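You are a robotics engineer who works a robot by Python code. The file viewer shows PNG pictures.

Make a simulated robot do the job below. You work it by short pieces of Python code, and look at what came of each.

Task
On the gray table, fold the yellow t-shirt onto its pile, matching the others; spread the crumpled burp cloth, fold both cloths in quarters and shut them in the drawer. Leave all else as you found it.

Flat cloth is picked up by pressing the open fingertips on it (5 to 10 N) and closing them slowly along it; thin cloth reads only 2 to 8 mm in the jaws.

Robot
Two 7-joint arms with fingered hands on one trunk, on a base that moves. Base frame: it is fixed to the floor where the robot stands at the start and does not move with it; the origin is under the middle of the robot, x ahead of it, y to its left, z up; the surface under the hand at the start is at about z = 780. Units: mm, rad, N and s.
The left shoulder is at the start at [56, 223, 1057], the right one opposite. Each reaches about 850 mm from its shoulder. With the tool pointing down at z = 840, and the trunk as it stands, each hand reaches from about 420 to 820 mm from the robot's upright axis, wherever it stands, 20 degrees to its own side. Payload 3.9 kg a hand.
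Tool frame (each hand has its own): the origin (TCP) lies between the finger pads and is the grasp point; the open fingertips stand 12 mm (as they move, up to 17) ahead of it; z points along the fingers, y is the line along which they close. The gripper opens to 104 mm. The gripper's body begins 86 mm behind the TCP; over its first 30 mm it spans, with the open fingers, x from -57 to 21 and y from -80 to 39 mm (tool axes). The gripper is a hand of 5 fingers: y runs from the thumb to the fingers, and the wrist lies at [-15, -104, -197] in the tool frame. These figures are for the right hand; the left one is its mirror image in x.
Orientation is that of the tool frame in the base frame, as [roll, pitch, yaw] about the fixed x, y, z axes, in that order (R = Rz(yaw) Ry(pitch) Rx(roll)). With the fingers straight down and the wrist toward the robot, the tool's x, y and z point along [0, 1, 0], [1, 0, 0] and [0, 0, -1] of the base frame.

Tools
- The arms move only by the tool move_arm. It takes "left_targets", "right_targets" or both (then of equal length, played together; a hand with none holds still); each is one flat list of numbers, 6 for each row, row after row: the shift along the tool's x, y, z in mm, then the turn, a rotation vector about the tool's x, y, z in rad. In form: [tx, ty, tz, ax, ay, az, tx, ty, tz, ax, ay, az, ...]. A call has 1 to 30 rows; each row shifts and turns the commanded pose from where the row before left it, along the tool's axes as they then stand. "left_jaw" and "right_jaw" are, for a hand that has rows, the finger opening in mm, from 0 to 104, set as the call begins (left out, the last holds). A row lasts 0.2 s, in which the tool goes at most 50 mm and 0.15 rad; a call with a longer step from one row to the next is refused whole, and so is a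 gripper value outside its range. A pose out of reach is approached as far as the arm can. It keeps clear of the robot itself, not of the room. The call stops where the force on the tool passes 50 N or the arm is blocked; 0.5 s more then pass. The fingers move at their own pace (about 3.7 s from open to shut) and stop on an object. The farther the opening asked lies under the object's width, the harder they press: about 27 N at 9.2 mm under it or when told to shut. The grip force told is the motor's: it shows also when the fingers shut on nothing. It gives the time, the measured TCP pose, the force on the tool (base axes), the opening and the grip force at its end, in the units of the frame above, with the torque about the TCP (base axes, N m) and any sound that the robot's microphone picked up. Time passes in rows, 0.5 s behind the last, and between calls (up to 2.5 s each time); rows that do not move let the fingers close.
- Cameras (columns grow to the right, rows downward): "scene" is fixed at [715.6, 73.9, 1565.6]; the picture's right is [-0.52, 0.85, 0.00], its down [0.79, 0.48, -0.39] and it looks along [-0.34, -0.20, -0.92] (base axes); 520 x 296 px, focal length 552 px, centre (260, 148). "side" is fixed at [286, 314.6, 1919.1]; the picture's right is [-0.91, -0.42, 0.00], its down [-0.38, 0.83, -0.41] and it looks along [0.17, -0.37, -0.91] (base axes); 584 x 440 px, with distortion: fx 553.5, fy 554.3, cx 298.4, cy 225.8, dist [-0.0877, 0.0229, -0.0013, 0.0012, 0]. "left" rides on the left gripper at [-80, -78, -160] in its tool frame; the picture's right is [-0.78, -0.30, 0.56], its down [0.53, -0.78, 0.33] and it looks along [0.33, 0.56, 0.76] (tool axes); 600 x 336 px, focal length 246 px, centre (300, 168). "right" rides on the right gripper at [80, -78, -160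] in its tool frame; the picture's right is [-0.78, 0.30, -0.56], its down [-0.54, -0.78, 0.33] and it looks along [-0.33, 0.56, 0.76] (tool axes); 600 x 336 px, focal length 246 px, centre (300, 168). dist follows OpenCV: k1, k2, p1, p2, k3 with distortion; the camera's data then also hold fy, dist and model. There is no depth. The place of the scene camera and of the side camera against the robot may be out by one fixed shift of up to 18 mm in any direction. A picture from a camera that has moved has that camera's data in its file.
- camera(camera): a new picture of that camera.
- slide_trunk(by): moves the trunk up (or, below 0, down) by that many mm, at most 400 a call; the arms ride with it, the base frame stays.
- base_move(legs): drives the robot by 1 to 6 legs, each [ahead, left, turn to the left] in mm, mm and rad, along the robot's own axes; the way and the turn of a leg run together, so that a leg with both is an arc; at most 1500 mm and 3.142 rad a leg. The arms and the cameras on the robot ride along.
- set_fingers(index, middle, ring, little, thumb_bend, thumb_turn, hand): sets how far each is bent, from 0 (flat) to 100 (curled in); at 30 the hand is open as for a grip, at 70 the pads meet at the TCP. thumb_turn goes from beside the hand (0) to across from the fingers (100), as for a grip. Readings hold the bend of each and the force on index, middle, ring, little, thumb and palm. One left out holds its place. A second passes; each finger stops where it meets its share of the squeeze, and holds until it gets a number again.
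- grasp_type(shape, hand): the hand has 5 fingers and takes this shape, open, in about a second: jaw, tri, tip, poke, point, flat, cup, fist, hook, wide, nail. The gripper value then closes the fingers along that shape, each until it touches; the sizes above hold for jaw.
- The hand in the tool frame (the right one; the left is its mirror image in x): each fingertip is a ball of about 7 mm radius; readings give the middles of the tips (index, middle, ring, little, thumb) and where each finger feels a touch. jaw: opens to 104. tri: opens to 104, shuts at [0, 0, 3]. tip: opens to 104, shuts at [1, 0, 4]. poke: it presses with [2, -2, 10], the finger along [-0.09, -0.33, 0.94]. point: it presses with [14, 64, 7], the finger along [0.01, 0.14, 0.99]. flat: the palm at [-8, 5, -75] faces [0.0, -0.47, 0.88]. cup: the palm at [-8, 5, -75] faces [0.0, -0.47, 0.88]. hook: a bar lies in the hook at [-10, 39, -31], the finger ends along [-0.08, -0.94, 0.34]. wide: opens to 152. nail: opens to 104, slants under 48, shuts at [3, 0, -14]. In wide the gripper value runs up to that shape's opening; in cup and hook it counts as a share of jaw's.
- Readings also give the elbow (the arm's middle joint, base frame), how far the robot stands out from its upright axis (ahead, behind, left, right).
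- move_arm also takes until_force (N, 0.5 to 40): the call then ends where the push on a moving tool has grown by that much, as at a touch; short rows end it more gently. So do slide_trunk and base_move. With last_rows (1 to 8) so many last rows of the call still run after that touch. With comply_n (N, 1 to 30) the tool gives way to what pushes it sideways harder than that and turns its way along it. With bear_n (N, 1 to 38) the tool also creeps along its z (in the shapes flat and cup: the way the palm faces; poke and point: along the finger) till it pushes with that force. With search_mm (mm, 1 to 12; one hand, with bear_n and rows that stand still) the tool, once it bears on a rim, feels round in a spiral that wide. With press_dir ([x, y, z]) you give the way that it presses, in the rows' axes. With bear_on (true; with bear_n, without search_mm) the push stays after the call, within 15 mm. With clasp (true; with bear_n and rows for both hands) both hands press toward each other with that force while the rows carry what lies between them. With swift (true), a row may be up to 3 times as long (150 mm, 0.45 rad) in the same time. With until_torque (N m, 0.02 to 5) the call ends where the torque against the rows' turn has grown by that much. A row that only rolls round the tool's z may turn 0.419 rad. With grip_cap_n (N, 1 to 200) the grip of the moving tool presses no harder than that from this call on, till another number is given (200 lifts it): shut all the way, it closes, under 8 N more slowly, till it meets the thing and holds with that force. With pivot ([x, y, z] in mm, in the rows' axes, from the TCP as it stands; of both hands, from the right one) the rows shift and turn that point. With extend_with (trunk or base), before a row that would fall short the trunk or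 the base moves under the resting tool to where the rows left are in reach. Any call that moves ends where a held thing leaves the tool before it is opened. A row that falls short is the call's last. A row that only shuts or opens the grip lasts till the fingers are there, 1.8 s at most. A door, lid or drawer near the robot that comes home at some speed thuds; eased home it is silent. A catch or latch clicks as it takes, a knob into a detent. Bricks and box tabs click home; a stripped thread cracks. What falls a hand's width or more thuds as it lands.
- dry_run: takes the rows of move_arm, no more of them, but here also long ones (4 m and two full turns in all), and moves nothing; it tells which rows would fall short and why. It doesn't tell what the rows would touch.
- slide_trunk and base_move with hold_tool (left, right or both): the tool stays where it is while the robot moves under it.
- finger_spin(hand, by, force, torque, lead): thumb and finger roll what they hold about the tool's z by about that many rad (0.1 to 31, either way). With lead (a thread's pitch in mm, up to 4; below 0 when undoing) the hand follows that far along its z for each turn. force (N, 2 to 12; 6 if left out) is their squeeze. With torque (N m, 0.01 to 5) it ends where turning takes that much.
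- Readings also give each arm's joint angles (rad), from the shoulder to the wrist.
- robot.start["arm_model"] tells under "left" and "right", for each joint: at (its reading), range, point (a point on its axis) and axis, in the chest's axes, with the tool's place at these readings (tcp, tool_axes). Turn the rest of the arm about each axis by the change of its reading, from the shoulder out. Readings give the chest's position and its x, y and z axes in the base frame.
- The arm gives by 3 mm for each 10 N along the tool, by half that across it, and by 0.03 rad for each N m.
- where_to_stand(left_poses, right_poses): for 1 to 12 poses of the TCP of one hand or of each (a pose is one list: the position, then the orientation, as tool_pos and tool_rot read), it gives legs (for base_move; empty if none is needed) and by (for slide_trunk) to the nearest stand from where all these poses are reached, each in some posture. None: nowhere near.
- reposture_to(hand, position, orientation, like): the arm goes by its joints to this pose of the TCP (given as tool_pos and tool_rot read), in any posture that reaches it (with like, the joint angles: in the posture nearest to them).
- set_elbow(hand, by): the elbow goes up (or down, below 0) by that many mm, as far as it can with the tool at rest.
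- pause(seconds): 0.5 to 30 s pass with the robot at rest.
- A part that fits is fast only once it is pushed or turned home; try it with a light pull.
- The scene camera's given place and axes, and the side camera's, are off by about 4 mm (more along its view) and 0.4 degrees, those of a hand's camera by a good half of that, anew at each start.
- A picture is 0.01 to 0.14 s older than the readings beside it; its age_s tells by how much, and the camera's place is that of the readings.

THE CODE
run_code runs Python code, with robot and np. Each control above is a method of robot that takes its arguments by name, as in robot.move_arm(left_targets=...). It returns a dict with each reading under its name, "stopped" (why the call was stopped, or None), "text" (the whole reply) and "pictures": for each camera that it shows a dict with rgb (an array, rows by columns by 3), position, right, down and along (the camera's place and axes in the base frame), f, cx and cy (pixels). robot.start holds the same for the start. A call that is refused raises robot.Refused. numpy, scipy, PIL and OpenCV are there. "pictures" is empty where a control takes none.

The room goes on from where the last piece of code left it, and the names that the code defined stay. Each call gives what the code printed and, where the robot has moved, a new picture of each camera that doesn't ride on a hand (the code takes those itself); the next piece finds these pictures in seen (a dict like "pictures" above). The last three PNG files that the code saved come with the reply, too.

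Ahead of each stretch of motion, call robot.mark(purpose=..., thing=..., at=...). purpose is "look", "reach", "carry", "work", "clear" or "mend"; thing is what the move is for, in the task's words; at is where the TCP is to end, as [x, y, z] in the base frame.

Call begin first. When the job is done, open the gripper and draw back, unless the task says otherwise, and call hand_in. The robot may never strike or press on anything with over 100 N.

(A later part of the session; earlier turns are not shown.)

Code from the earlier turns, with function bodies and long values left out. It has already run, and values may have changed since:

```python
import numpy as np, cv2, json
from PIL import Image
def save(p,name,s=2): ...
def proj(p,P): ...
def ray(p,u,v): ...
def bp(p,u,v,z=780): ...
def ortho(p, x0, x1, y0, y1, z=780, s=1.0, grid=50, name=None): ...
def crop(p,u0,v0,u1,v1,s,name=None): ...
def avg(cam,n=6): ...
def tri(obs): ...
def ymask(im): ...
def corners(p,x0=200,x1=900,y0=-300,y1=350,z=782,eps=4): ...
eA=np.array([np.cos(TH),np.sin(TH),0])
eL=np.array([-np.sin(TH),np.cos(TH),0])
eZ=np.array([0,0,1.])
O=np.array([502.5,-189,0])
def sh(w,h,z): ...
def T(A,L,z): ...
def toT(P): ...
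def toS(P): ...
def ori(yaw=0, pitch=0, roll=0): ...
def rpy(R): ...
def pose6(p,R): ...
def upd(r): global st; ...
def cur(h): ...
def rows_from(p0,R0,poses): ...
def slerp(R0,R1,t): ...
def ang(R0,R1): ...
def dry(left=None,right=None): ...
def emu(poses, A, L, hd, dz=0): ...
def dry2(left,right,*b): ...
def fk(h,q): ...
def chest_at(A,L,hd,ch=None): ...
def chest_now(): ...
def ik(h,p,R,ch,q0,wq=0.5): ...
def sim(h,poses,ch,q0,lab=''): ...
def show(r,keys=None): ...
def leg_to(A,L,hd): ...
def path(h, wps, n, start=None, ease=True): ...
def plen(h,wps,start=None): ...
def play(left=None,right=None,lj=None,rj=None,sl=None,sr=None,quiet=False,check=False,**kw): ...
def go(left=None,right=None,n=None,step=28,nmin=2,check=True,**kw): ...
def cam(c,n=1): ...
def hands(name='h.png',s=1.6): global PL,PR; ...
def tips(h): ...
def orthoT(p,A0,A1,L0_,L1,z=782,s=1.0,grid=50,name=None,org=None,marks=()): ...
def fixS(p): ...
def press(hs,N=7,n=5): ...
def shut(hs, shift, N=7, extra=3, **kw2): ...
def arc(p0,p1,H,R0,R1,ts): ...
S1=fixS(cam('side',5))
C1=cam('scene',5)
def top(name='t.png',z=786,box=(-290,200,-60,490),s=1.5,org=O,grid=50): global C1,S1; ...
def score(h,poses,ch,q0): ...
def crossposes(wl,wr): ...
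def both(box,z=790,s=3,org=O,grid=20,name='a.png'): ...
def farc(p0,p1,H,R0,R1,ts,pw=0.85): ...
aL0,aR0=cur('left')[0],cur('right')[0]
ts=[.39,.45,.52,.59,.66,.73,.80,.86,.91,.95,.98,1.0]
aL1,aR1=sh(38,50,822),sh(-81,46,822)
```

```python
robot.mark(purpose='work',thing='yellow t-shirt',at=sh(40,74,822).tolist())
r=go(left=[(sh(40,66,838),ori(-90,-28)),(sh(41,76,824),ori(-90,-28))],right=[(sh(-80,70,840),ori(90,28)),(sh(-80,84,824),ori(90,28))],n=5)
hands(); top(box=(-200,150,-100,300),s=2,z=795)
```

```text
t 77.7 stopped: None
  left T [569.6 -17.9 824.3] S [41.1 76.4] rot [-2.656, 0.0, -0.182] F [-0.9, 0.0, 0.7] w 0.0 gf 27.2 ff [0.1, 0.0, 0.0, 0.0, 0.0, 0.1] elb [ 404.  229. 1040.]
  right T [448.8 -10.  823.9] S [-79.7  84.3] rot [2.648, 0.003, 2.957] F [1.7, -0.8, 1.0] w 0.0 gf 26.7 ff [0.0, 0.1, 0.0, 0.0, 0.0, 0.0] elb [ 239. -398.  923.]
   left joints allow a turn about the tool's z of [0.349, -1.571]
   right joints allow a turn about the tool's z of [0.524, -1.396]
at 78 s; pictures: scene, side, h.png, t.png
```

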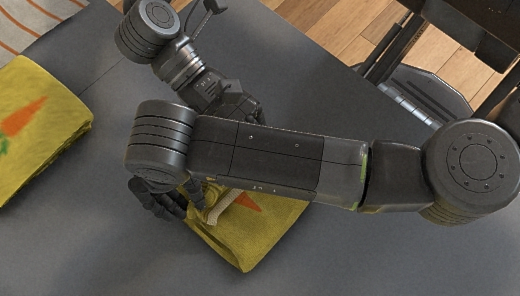

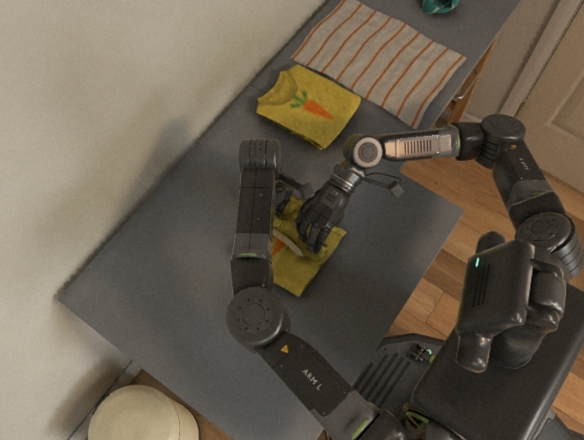

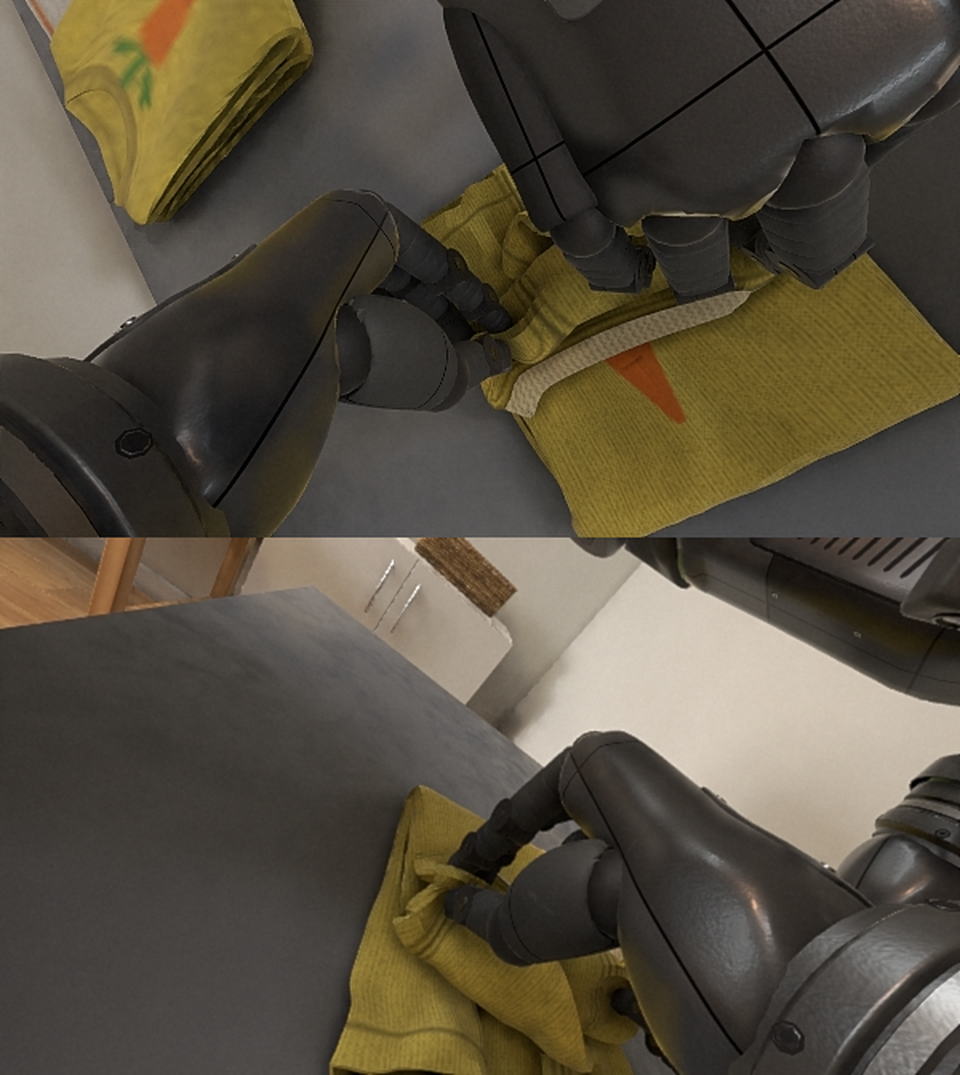

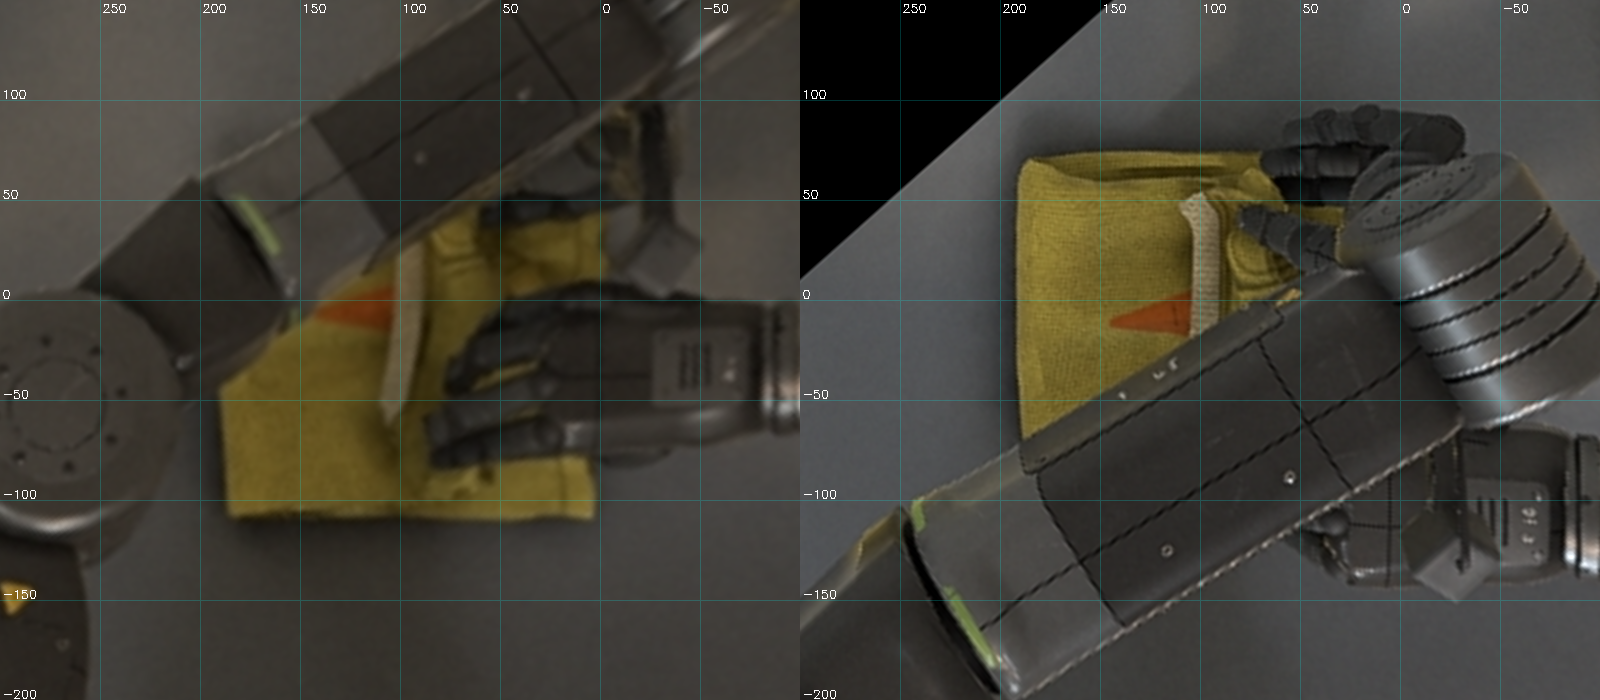

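```python
robot.mark(purpose='mend',thing='yellow t-shirt',at=sh(40,78,822).tolist())
def pair(h,z,pt,dh=0): return (sh(40,h,z),ori(-90,-pt)),(sh(-81,h+dh,z),ori(90,pt))
W=[pair(95,880,24),pair(140,925,18),pair(185,942,14),pair(212,938,14),pair(210,920,14),pair(175,912,18)]
r=go(left=[w[0] for w in W],right=[w[1] for w in W],step=24)
hands(); top(box=(-200,150,-100,300),s=2,z=790)
```

```text
t 81.0 stopped: None
  left T [568.8  80.9 912. ] S [ 40.3 175.2] rot [-2.826, 0.0, -0.188] F [-0.9, 0.1, -0.2] w 0.0 gf 27.1 ff [0.0, 0.1, 0.0, 0.1, 0.0, 0.0] elb [ 405.  357. 1065.]
  right T [447.  81. 912.] S [-81.5 175.3] rot [2.829, 0.0, 2.96] F [1.2, 0.1, -0.1] w 0.0 gf 27.1 ff [0.0, 0.0, 0.0, 0.1, 0.0, 0.1] elb [ 329. -339.  986.]
   left joints allow a turn about the tool's z of [0.873, -1.745]
   right joints allow a turn about the tool's z of [2.967, -1.571]
at 81 s; pictures: scene, side, h.png, t.png
```

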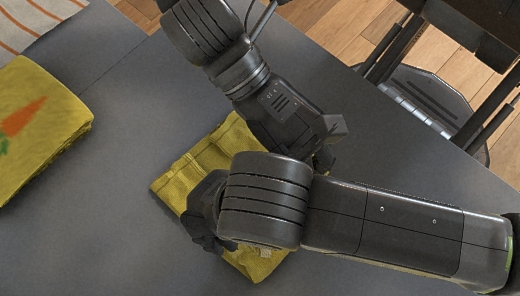

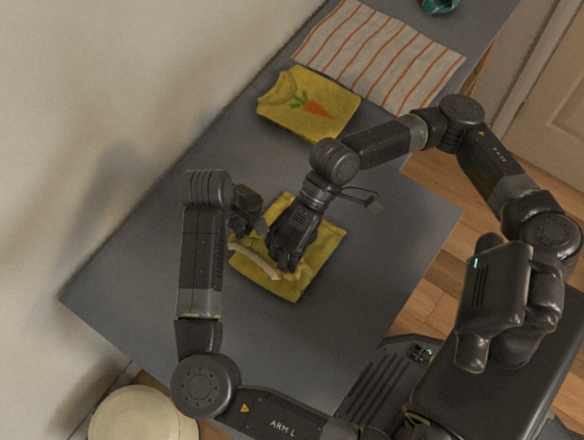

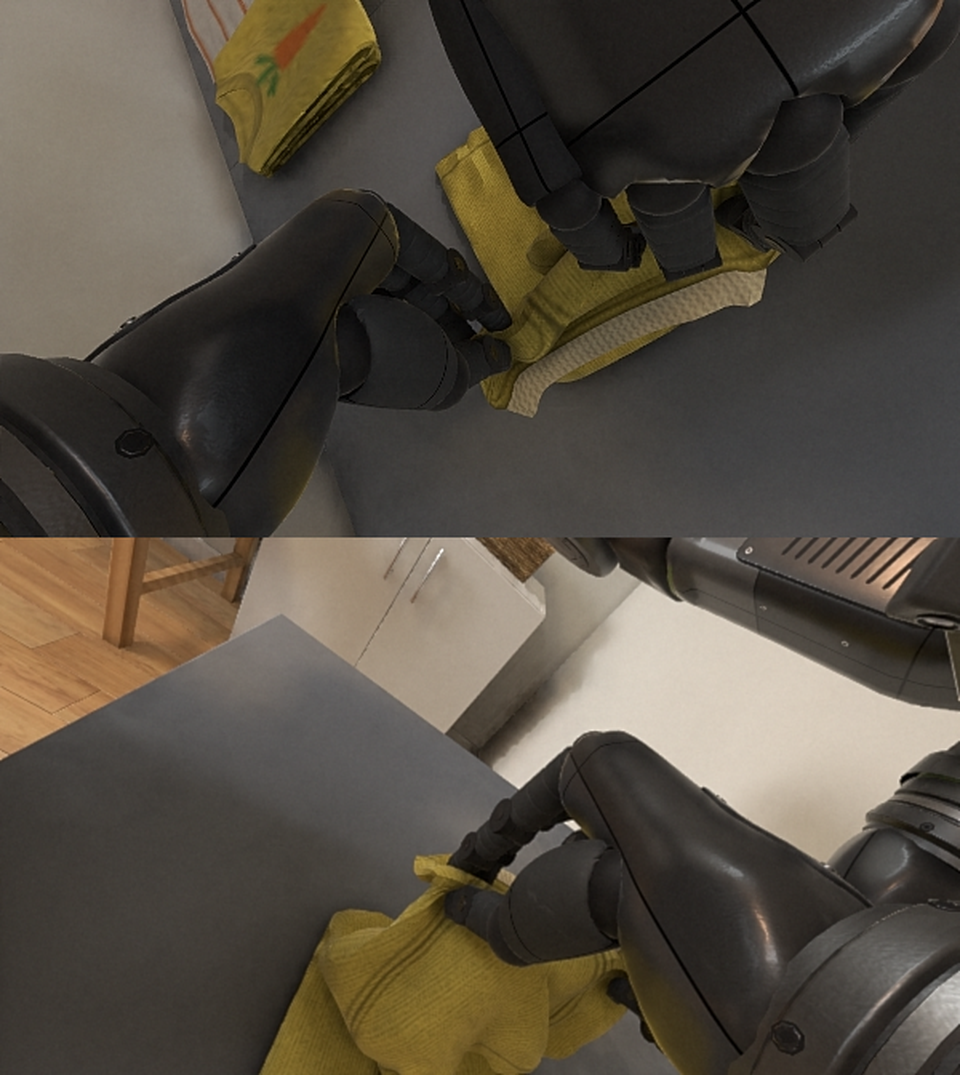

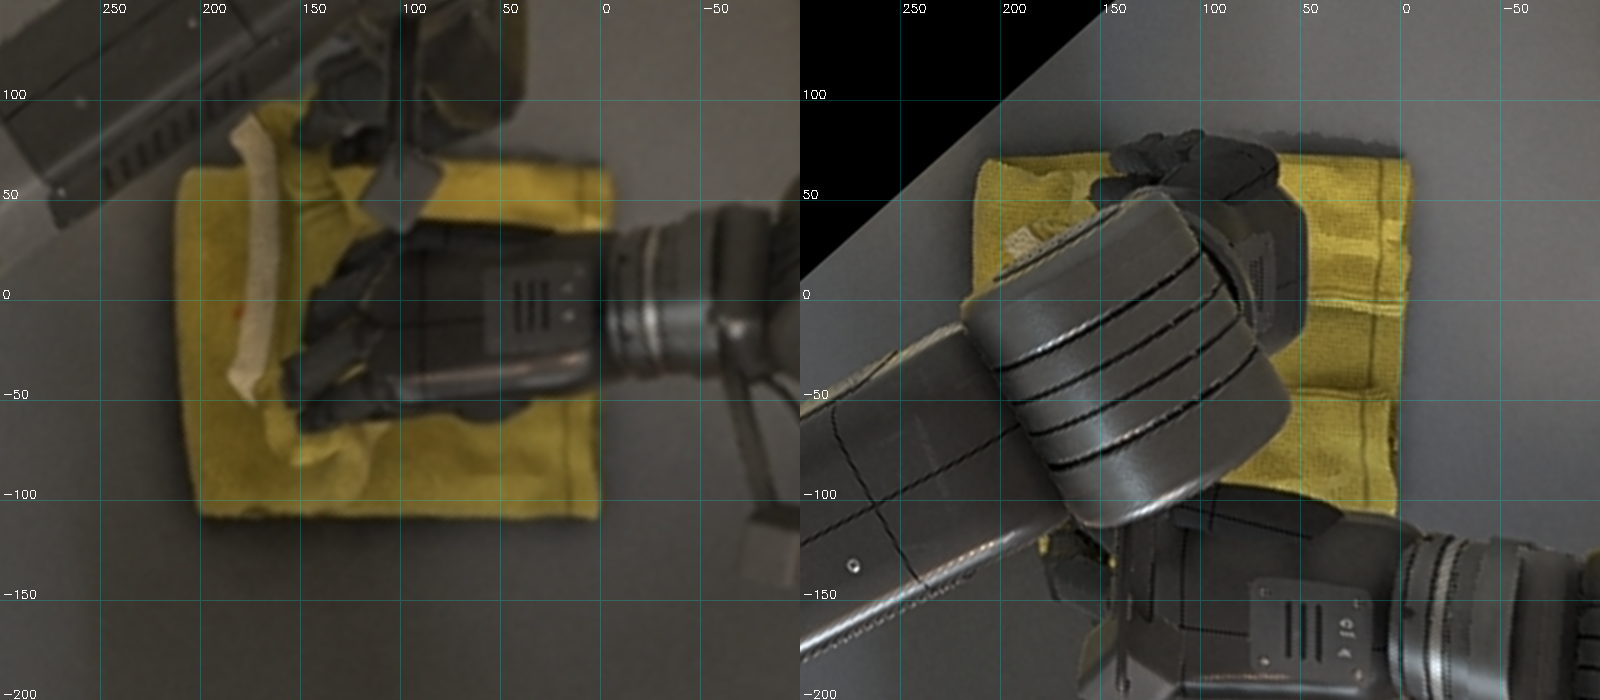

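```python
robot.mark(purpose='work',thing='yellow t-shirt',at=sh(40,78,822).tolist())
W=[pair(135,892,22,3),pair(100,860,26,6),pair(77,825,28,9)]
r=go(left=[w[0] for w in W],right=[w[1] for w in W],n=7,quiet=True)
robot.mark(purpose='clear',thing='yellow t-shirt',at=sh(40,64,830).tolist())
W=[pair(64,828,10,8)]
r=go(left=[w[0] for w in W],right=[w[1] for w in W],n=7,lj=38,rj=38)
hands(); top(box=(-200,150,-100,300),s=2,z=800)
```

```text
t 84.9 stopped: None
  left T [568.9 -29.5 827.6] S [40.4 64.7] rot [-2.965, -0.004, -0.186] F [0.1, -0.2, 0.2] w 38.5 gf 0.1 ff [0.1, 0.0, 0.0, 0.0, 0.0, 0.1] elb [ 408.  288. 1016.]
  right T [448.2 -22.2 827.8] S [-80.4  72.1] rot [2.964, 0.005, 2.957] F [0.0, 0.0, 0.1] w 38.2 gf 0.1 ff [0.1, 0.1, 0.0, 0.0, 0.0, 0.0] elb [ 271. -393.  965.]
   left joints allow a turn about the tool's z of [0.698, -1.571]
   right joints allow a turn about the tool's z of [2.967, -1.396]
at 85 s; pictures: scene, side, h.png, t.png
```

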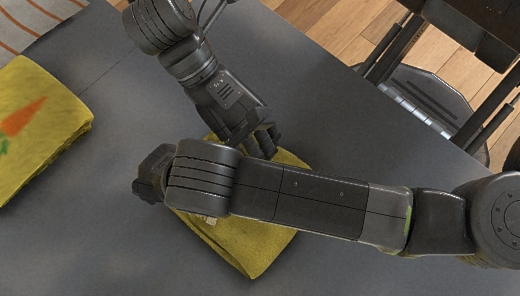

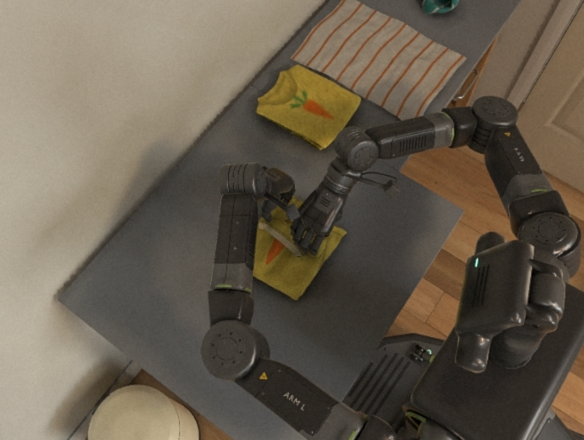

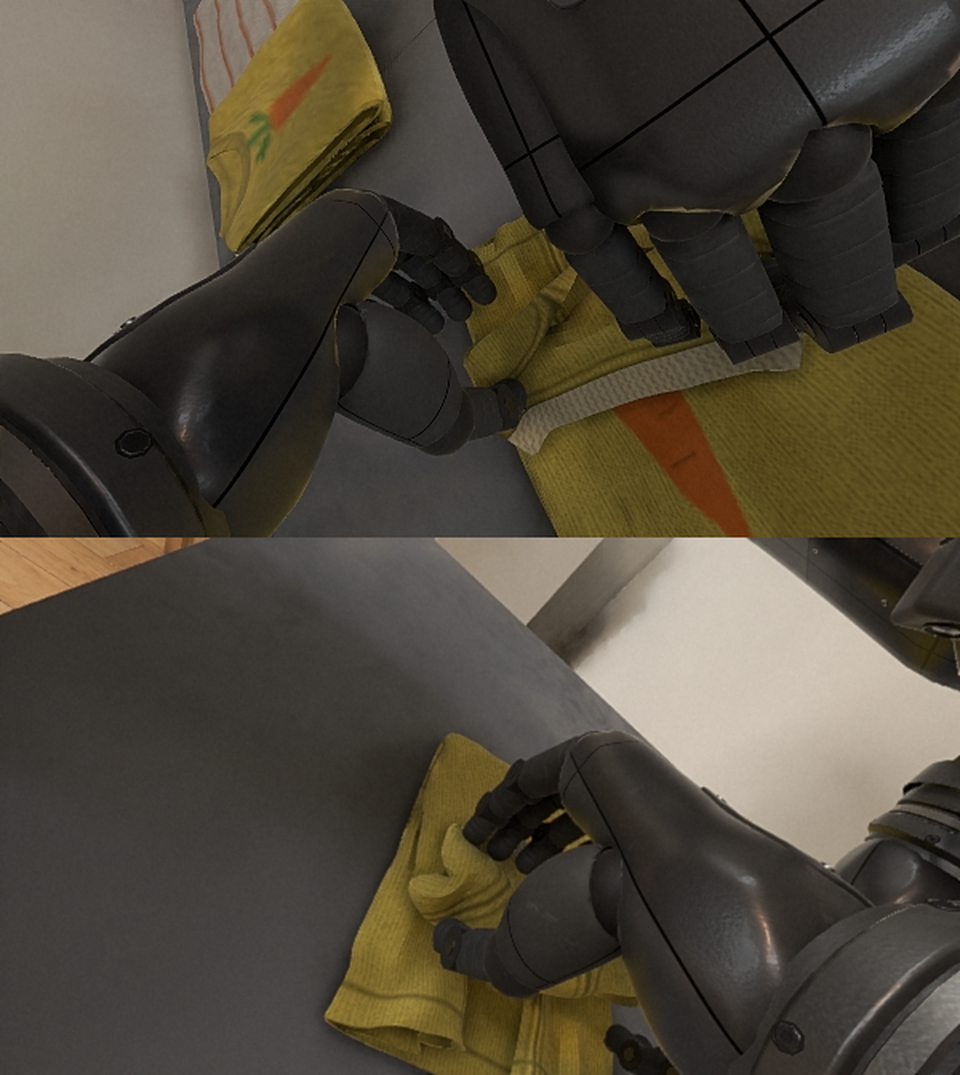

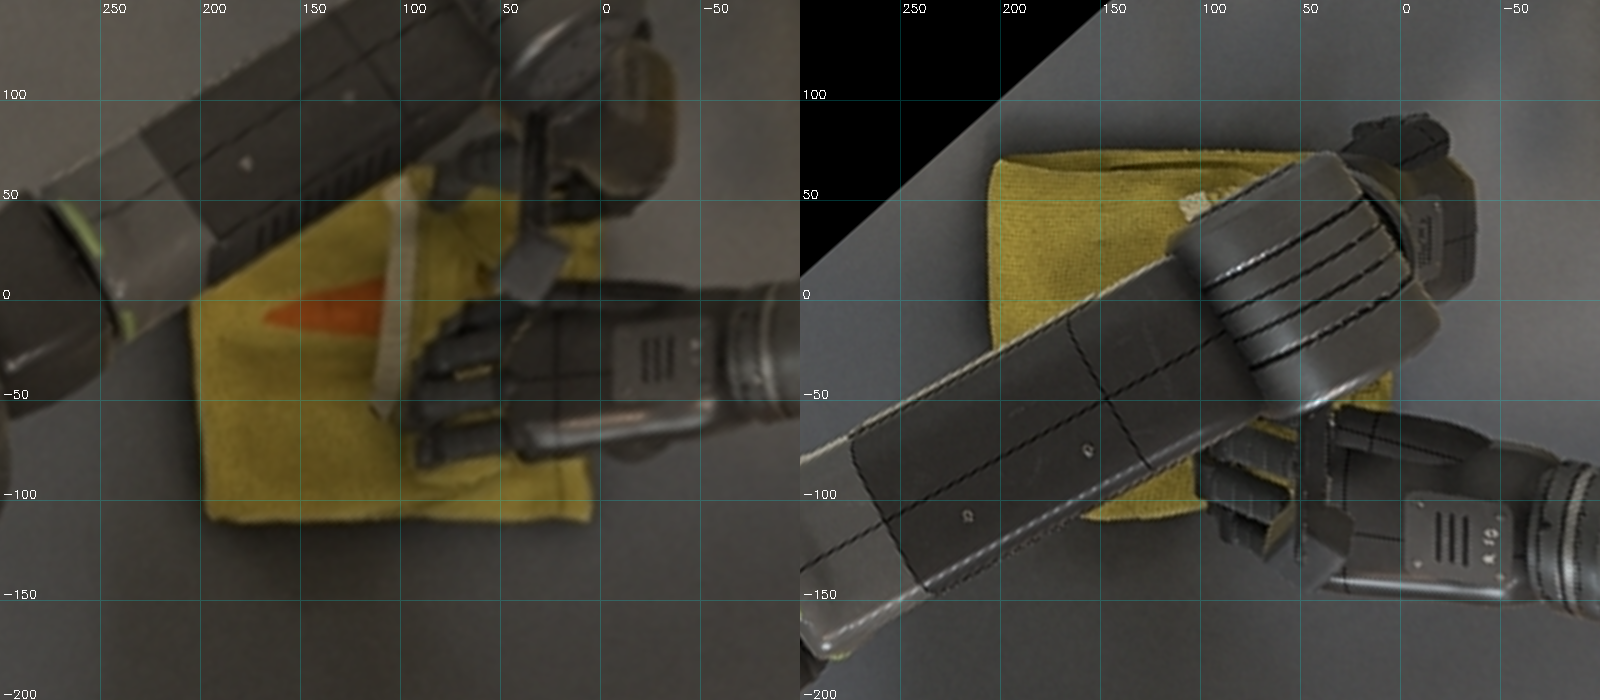

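```python
crop(PL,280,130,600,336,4,'a.png'); crop(S1,240,190,360,310,8,'b.png'); crop(C1,150,160,330,296,6,'c.png')
for h in('left','right'): print([toS(t).round() for t in tips(h)])
```

```text
[array([ 34.,  40., 819.]), array([ 51.,  40., 819.]), array([ 69.,  39., 823.]), array([ 84.,  35., 834.]), array([ 40.,  91., 829.])]
[array([-86.,  98., 828.]), array([-69.,  98., 830.]), array([-52.,  98., 831.]), array([-37.,  98., 845.]), array([-79.,  47., 820.])]
at 85 s; pictures: a.png, b.png, c.png
```

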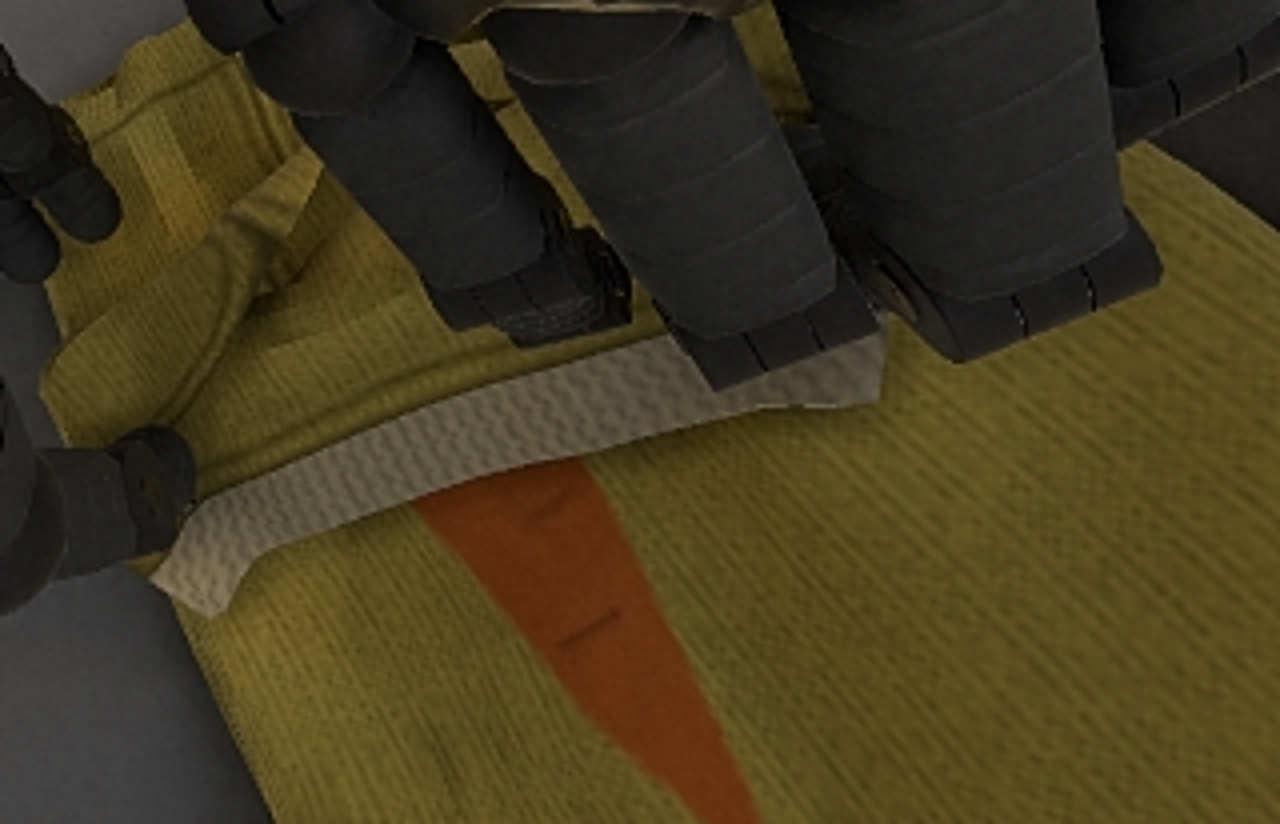

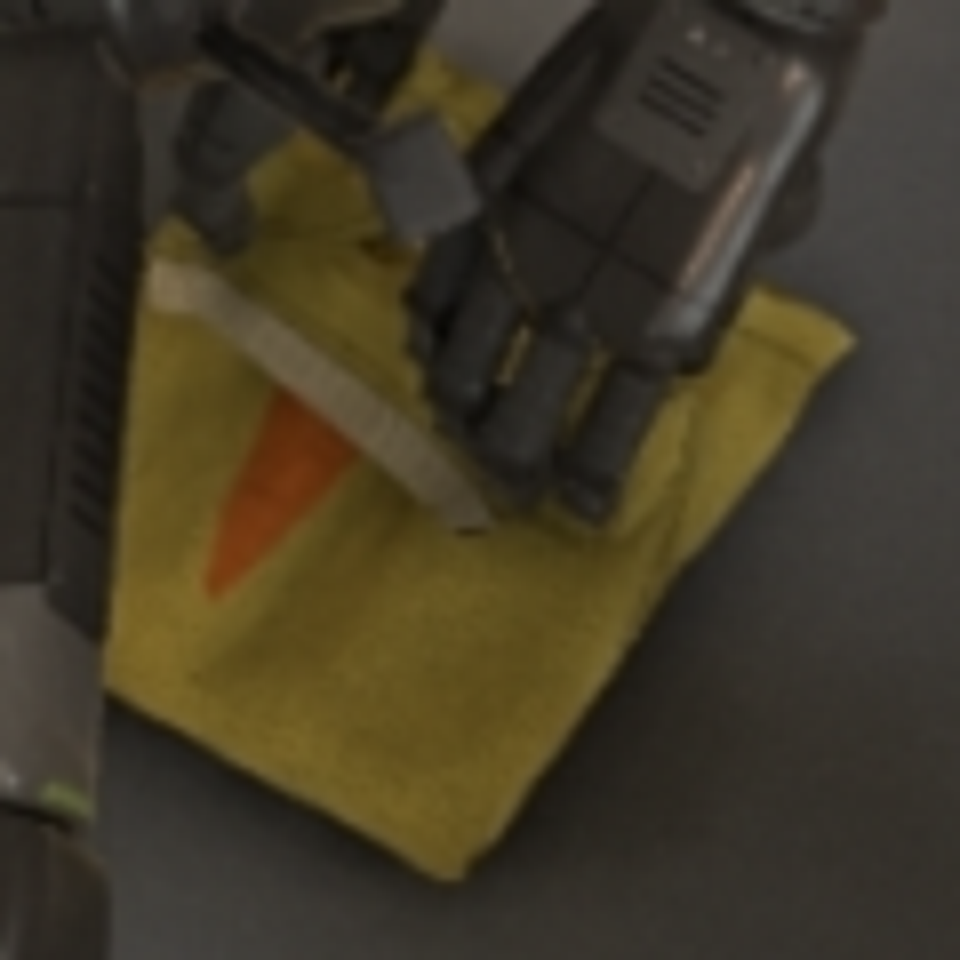

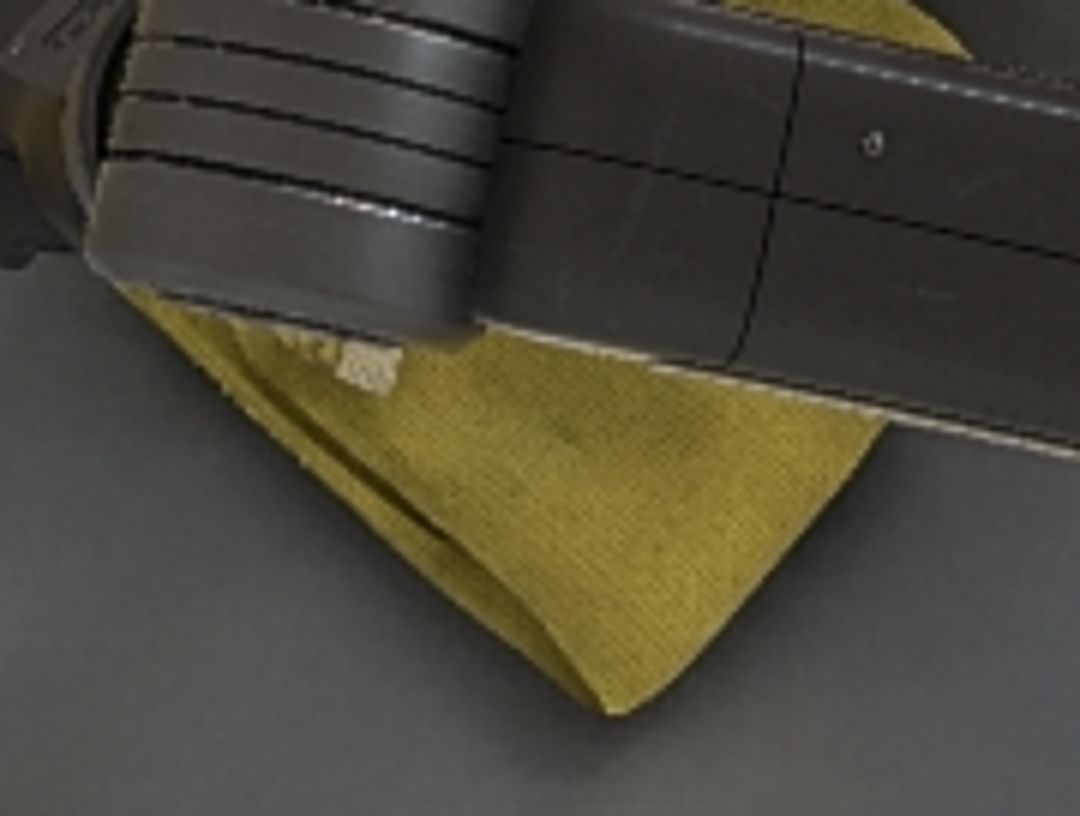

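```python
def tr(lab,obs):
    X,e=tri(obs); print(lab,toS(X).round(1),e)
tr('far tip',[(PL,280+215/4,130+617/4),(C1,150+388/6,160+394/6),(S1,240+152/8,190+310/8)])
tr('near tip',[(PL,280+880/4,130+403/4),(S1,240+452/8,190+530/8)])
tr('carrot edge1',[(PL,280+412/4,130+500/4),(S1,240+276/8,190+388/8)])
tr('carrot edge2',[(PL,280+582/4,130+458/4),(S1,240+358/8,190+457/8)])
tr('fold far corner',[(C1,150+618/6,160+714/6),(PR,0,0)]) if 0 else None
tr('fold near corner',[(S1,240+450/8,190+880/8),(PR,455/1.6,(735-538)/1.6)])
tr('hem near corner',[(S1,240+855/8,190+342/8),(PR,327/1.6,(1020-538)/1.6)])
```

```text
far tip [ 49.7 115.1 812. ] [[-3.6, -3.1], [1.5, -0.0], [-0.4, 0.6]]
near tip [-60.3 126.9 838. ] [[-0.2, 0.3], [0.1, 0.0]]
carrot edge1 [  4.7 114.5 817.9] [[-2.5, 1.6], [0.8, 0.5]]
carrot edge2 [-24.6 119.3 822. ] [[-0.5, 0.6], [0.2, 0.1]]
fold near corner [-107.   195.2  798.2] [[-0.1, -0.1], [-0.2, -0.1]]
hem near corner [-109.3    2.4  790.8] [[-0.0, 0.0], [0.0, 0.0]]
at 85 s; pictures: none, as the robot has not moved
```

```python
def at_tip(tipw,R,off): return (np.asarray(tipw,float)-R@np.asarray(off,float),R)
def LT(h,z,pt,w=32): return at_tip(sh(w,h,z),ori(-90,pt),[0,-35,3])
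def RT(h,z,pt,w=-80): return at_tip(sh(w,h,z),ori(90,-pt),[6,34,4])
robot.mark(purpose='work',thing='yellow t-shirt',at=sh(32,-20,830).tolist())
r=go(left=[LT(110,843,3),LT(140,838,16),LT(142,812,22)],right=[RT(116,847,3),RT(148,841,16),RT(150,812,22)],n=8,lj=54,rj=54,quiet=True)
hands('h0.png')
r=go(left=[LT(105,811,22),LT(65,818,22),LT(20,818,20),LT(-12,818,18),LT(-15,845,12)],right=[RT(110,811,22),RT(70,818,22),RT(25,818,20),RT(-10,818,18),RT(-13,845,12)],n=13)
hands(); top(box=(-200,150,-100,300),s=2,z=797)
```

```text
t 91.1 stopped: None
  left T [ 560.6 -143.8  855.4] S [ 32.1 -49.6] rot [2.927, -0.002, -0.179] F [0.0, -0.2, 0.0] w 53.6 gf 0.0 ff [0.0, 0.1, 0.0, 0.1, 0.0, 0.0] elb [ 403.  253. 1002.]
  right T [ 454.4 -140.9  856.7] S [-74.2 -46.6] rot [-2.93, 0.005, 2.958] F [-0.5, 0.0, -0.6] w 52.5 gf 0.1 ff [0.1, 0.0, 0.0, 0.0, 0.0, 0.1] elb [ 259. -417. 1025.]
   left joints allow a turn about the tool's z of [0.524, -1.571]
   right joints allow a turn about the tool's z of [3.142, -1.396]
at 91 s; pictures: scene, side, h0.png, h.png, t.png
```

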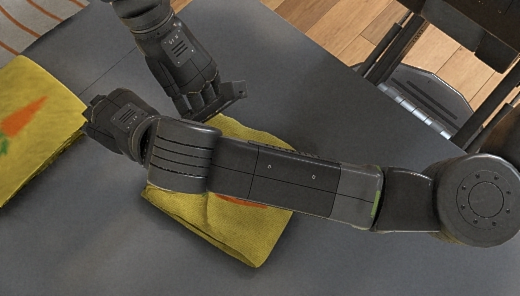

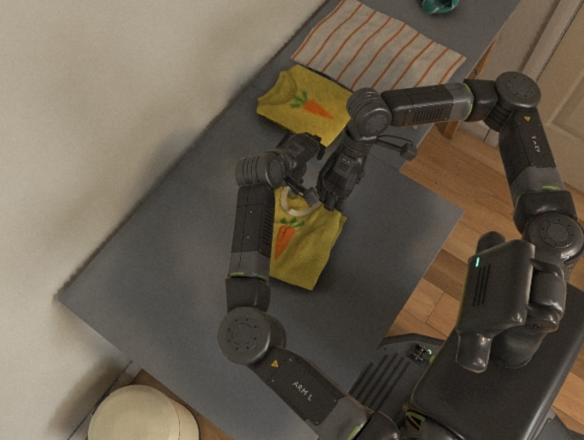

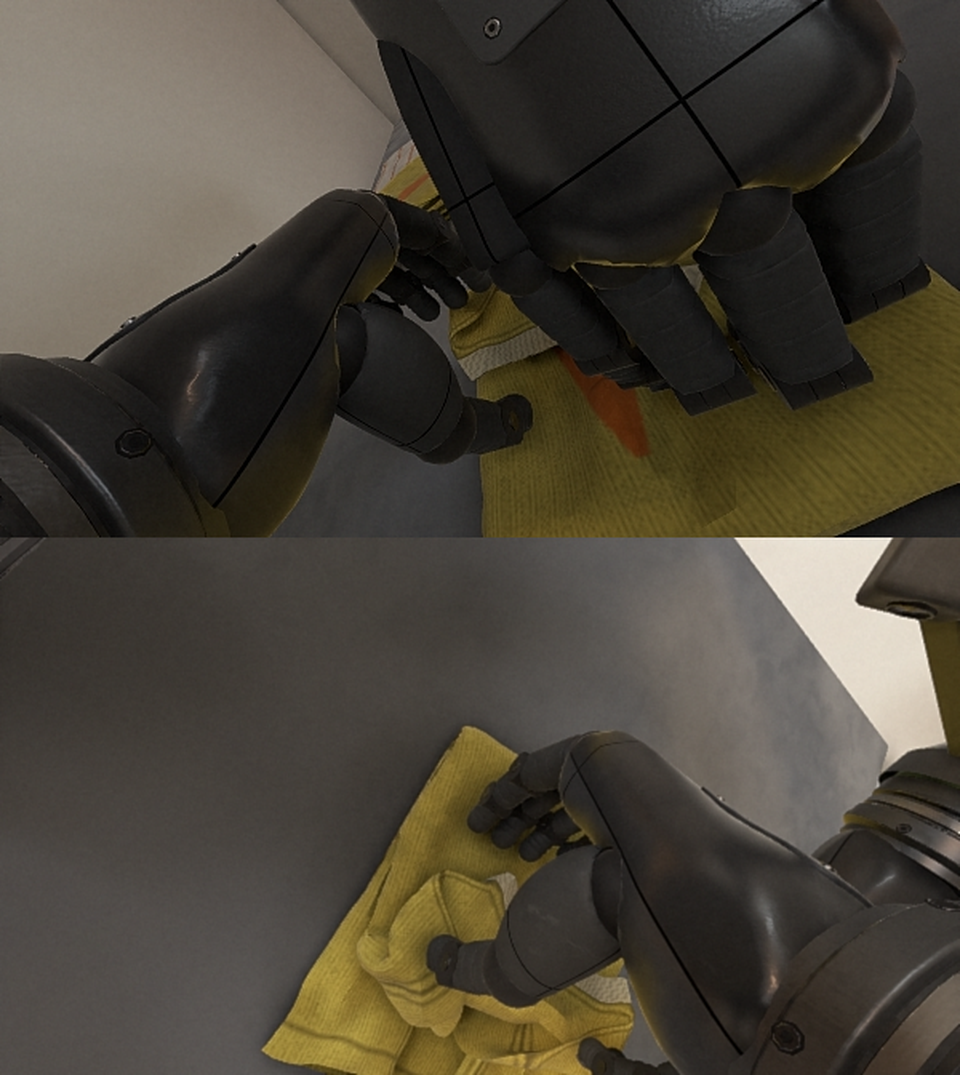

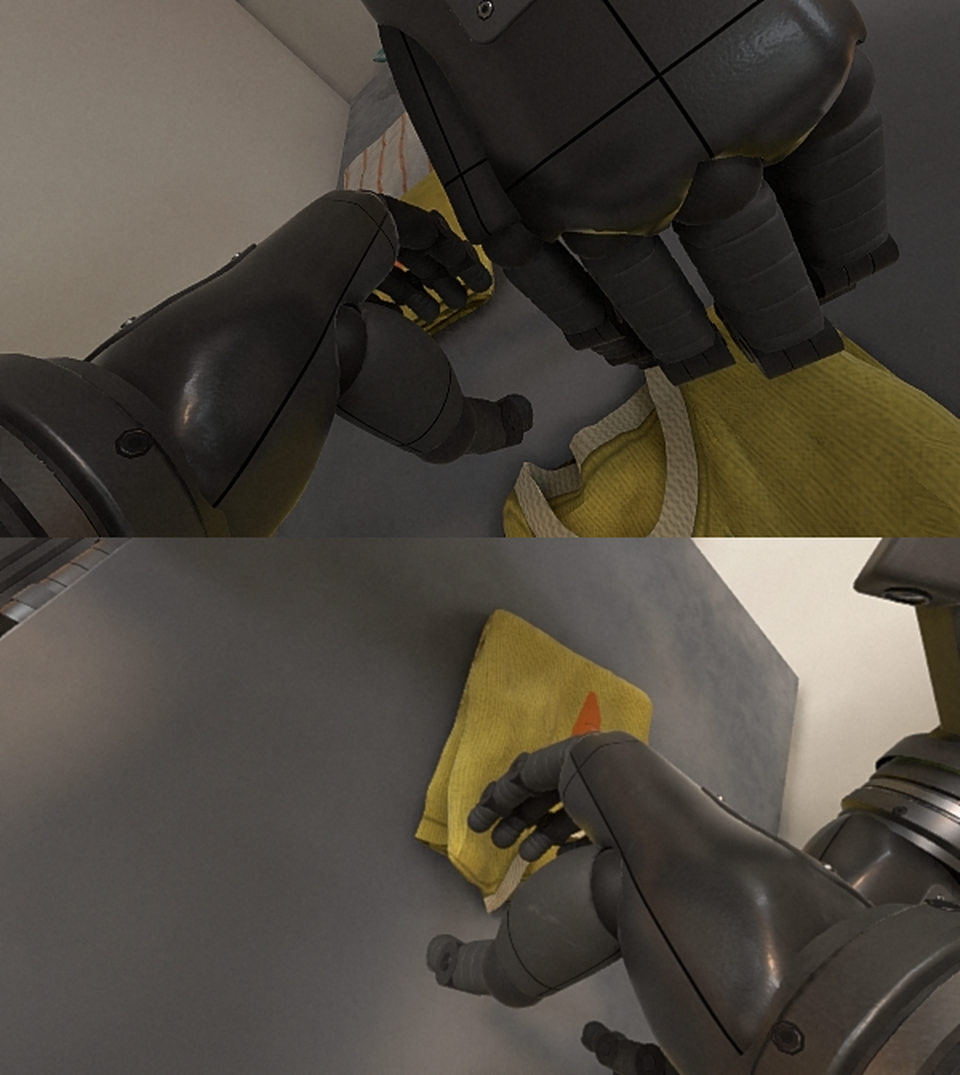

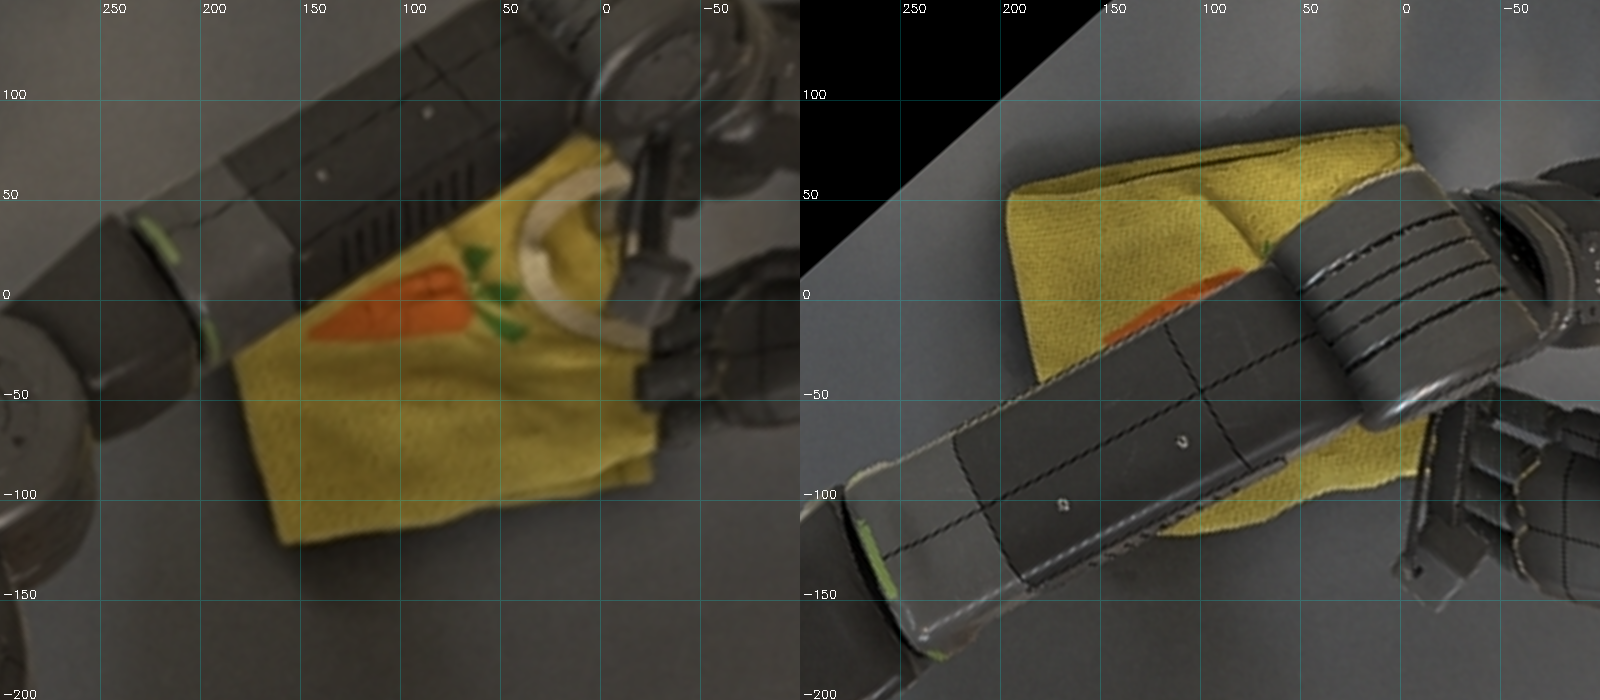

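```python
for z in(100,200,300):
    print(z,[ (toT(bp(S1,u,v,z))[:2]-[-108,76]).round() .tolist() for u,v in [(362,425),(385,378),(410,363),(440,357),(470,362),(500,378)]])
    print(z,[ (toT(bp(C1,u,v,z))[:2]-[-108,76]).round().tolist() for u,v in [(375,42),(405,34),(440,37),(470,47),(497,66),(514,95),(517,125),(510,160)]])
def frame(E,deg):
    c,s=np.cos(np.radians(deg)),np.sin(np.radians(deg))
    return lambda u,v,z: E+u*(c*eA+s*eL)+v*(-s*eA+c*eL)+z*eZ
B=frame(sh(-2,-15,0),-80)
for toe in(30,25):
  r=dry2([(B(-32,62,860),ori(-100)),(B(-32,62,830),ori(-80-toe)),(B(-32,62,800),ori(-80-toe)),(B(-32,62,1000),ori(-80-toe))],
       [(B(-10,-90,870),ori(20)),(B(-32,-62,830),ori(-80+toe)),(B(-32,-62,800),ori(-80+toe)),(B(-32,-62,1000),ori(-80+toe))])
```

```text
100 [[247.0, 72.0], [265.0, -93.0], [223.0, -181.0], [151.0, -254.0], [61.0, -296.0], [-46.0, -306.0]]
100 [[-182.0, -263.0], [-270.0, -211.0], [-334.0, -121.0], [-366.0, -30.0], [-363.0, 70.0], [-310.0, 163.0], [-229.0, 223.0], [-119.0, 267.0]]
200 [[252.0, 84.0], [269.0, -72.0], [229.0, -155.0], [161.0, -224.0], [76.0, -264.0], [-25.0, -273.0]]
200 [[-115.0, -237.0], [-197.0, -187.0], [-257.0, -104.0], [-286.0, -19.0], [-283.0, 74.0], [-234.0, 161.0], [-159.0, 217.0], [-56.0, 257.0]]
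300 [[257.0, 97.0], [273.0, -51.0], [235.0, -129.0], [171.0, -194.0], [91.0, -231.0], [-4.0, -240.0]]
300 [[-48.0, -210.0], [-124.0, -164.0], [-180.0, -87.0], [-207.0, -9.0], [-204.0, 78.0], [-158.0, 158.0], [-89.0, 210.0], [6.0, 248.0]]
() every row is in reach
() every row is in reach
at 91 s; pictures: scene, side
```

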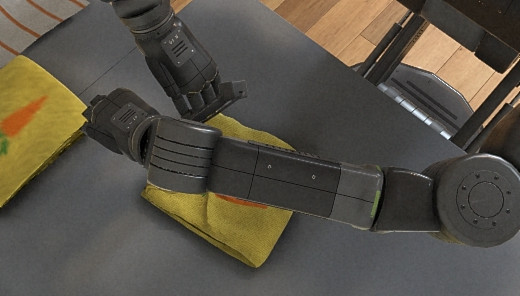

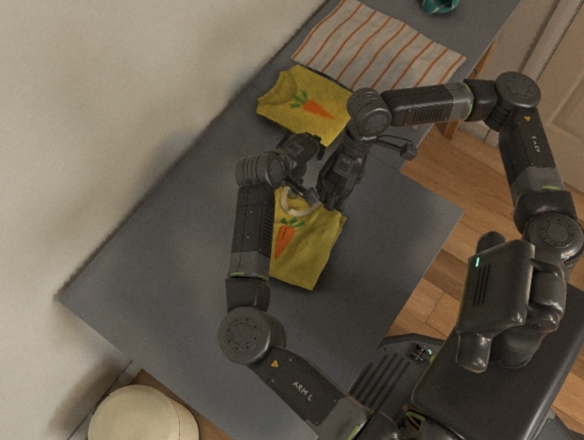

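```python
robot.mark(purpose='reach',thing='yellow t-shirt',at=B(-34,62,835).tolist())
r=go(left=[(B(-10,70,865),ori(-102,4)),(B(-34,62,838),ori(-106))],
     right=[(B(10,-85,872),ori(40,-4)),(B(-25,-80,868),ori(-20)),(B(-34,-62,838),ori(-54))],step=29,lj=48,rj=48)
hands(); both((-150,120,-70,130),z=800,s=3.5); top(box=(-200,150,-100,300),s=2,z=797)
```

```text
t 97.4 stopped: None
  left T [582.6 -63.8 838.4] S [54.1 30.5] rot [-3.138, 0.0, -0.462] F [0.3, -0.2, 0.1] w 47.8 gf 0.2 ff [0.0, 0.1, 0.1, 0.0, 0.1, 0.0] elb [ 407.  245. 1037.]
  right T [459.5 -85.8 838.3] S [-69.    8.5] rot [-3.142, 0.0, 0.445] F [0.0, 0.1, -0.2] w 48.1 gf 0.1 ff [0.1, 0.0, 0.0, 0.0, 0.0, 0.1] elb [ 357. -305. 1095.]
   left joints allow a turn about the tool's z of [0.175, -2.269]
   right joints allow a turn about the tool's z of [0.698, -5.061]
at 97 s; pictures: scene, side, h.png, a.png, t.png
```

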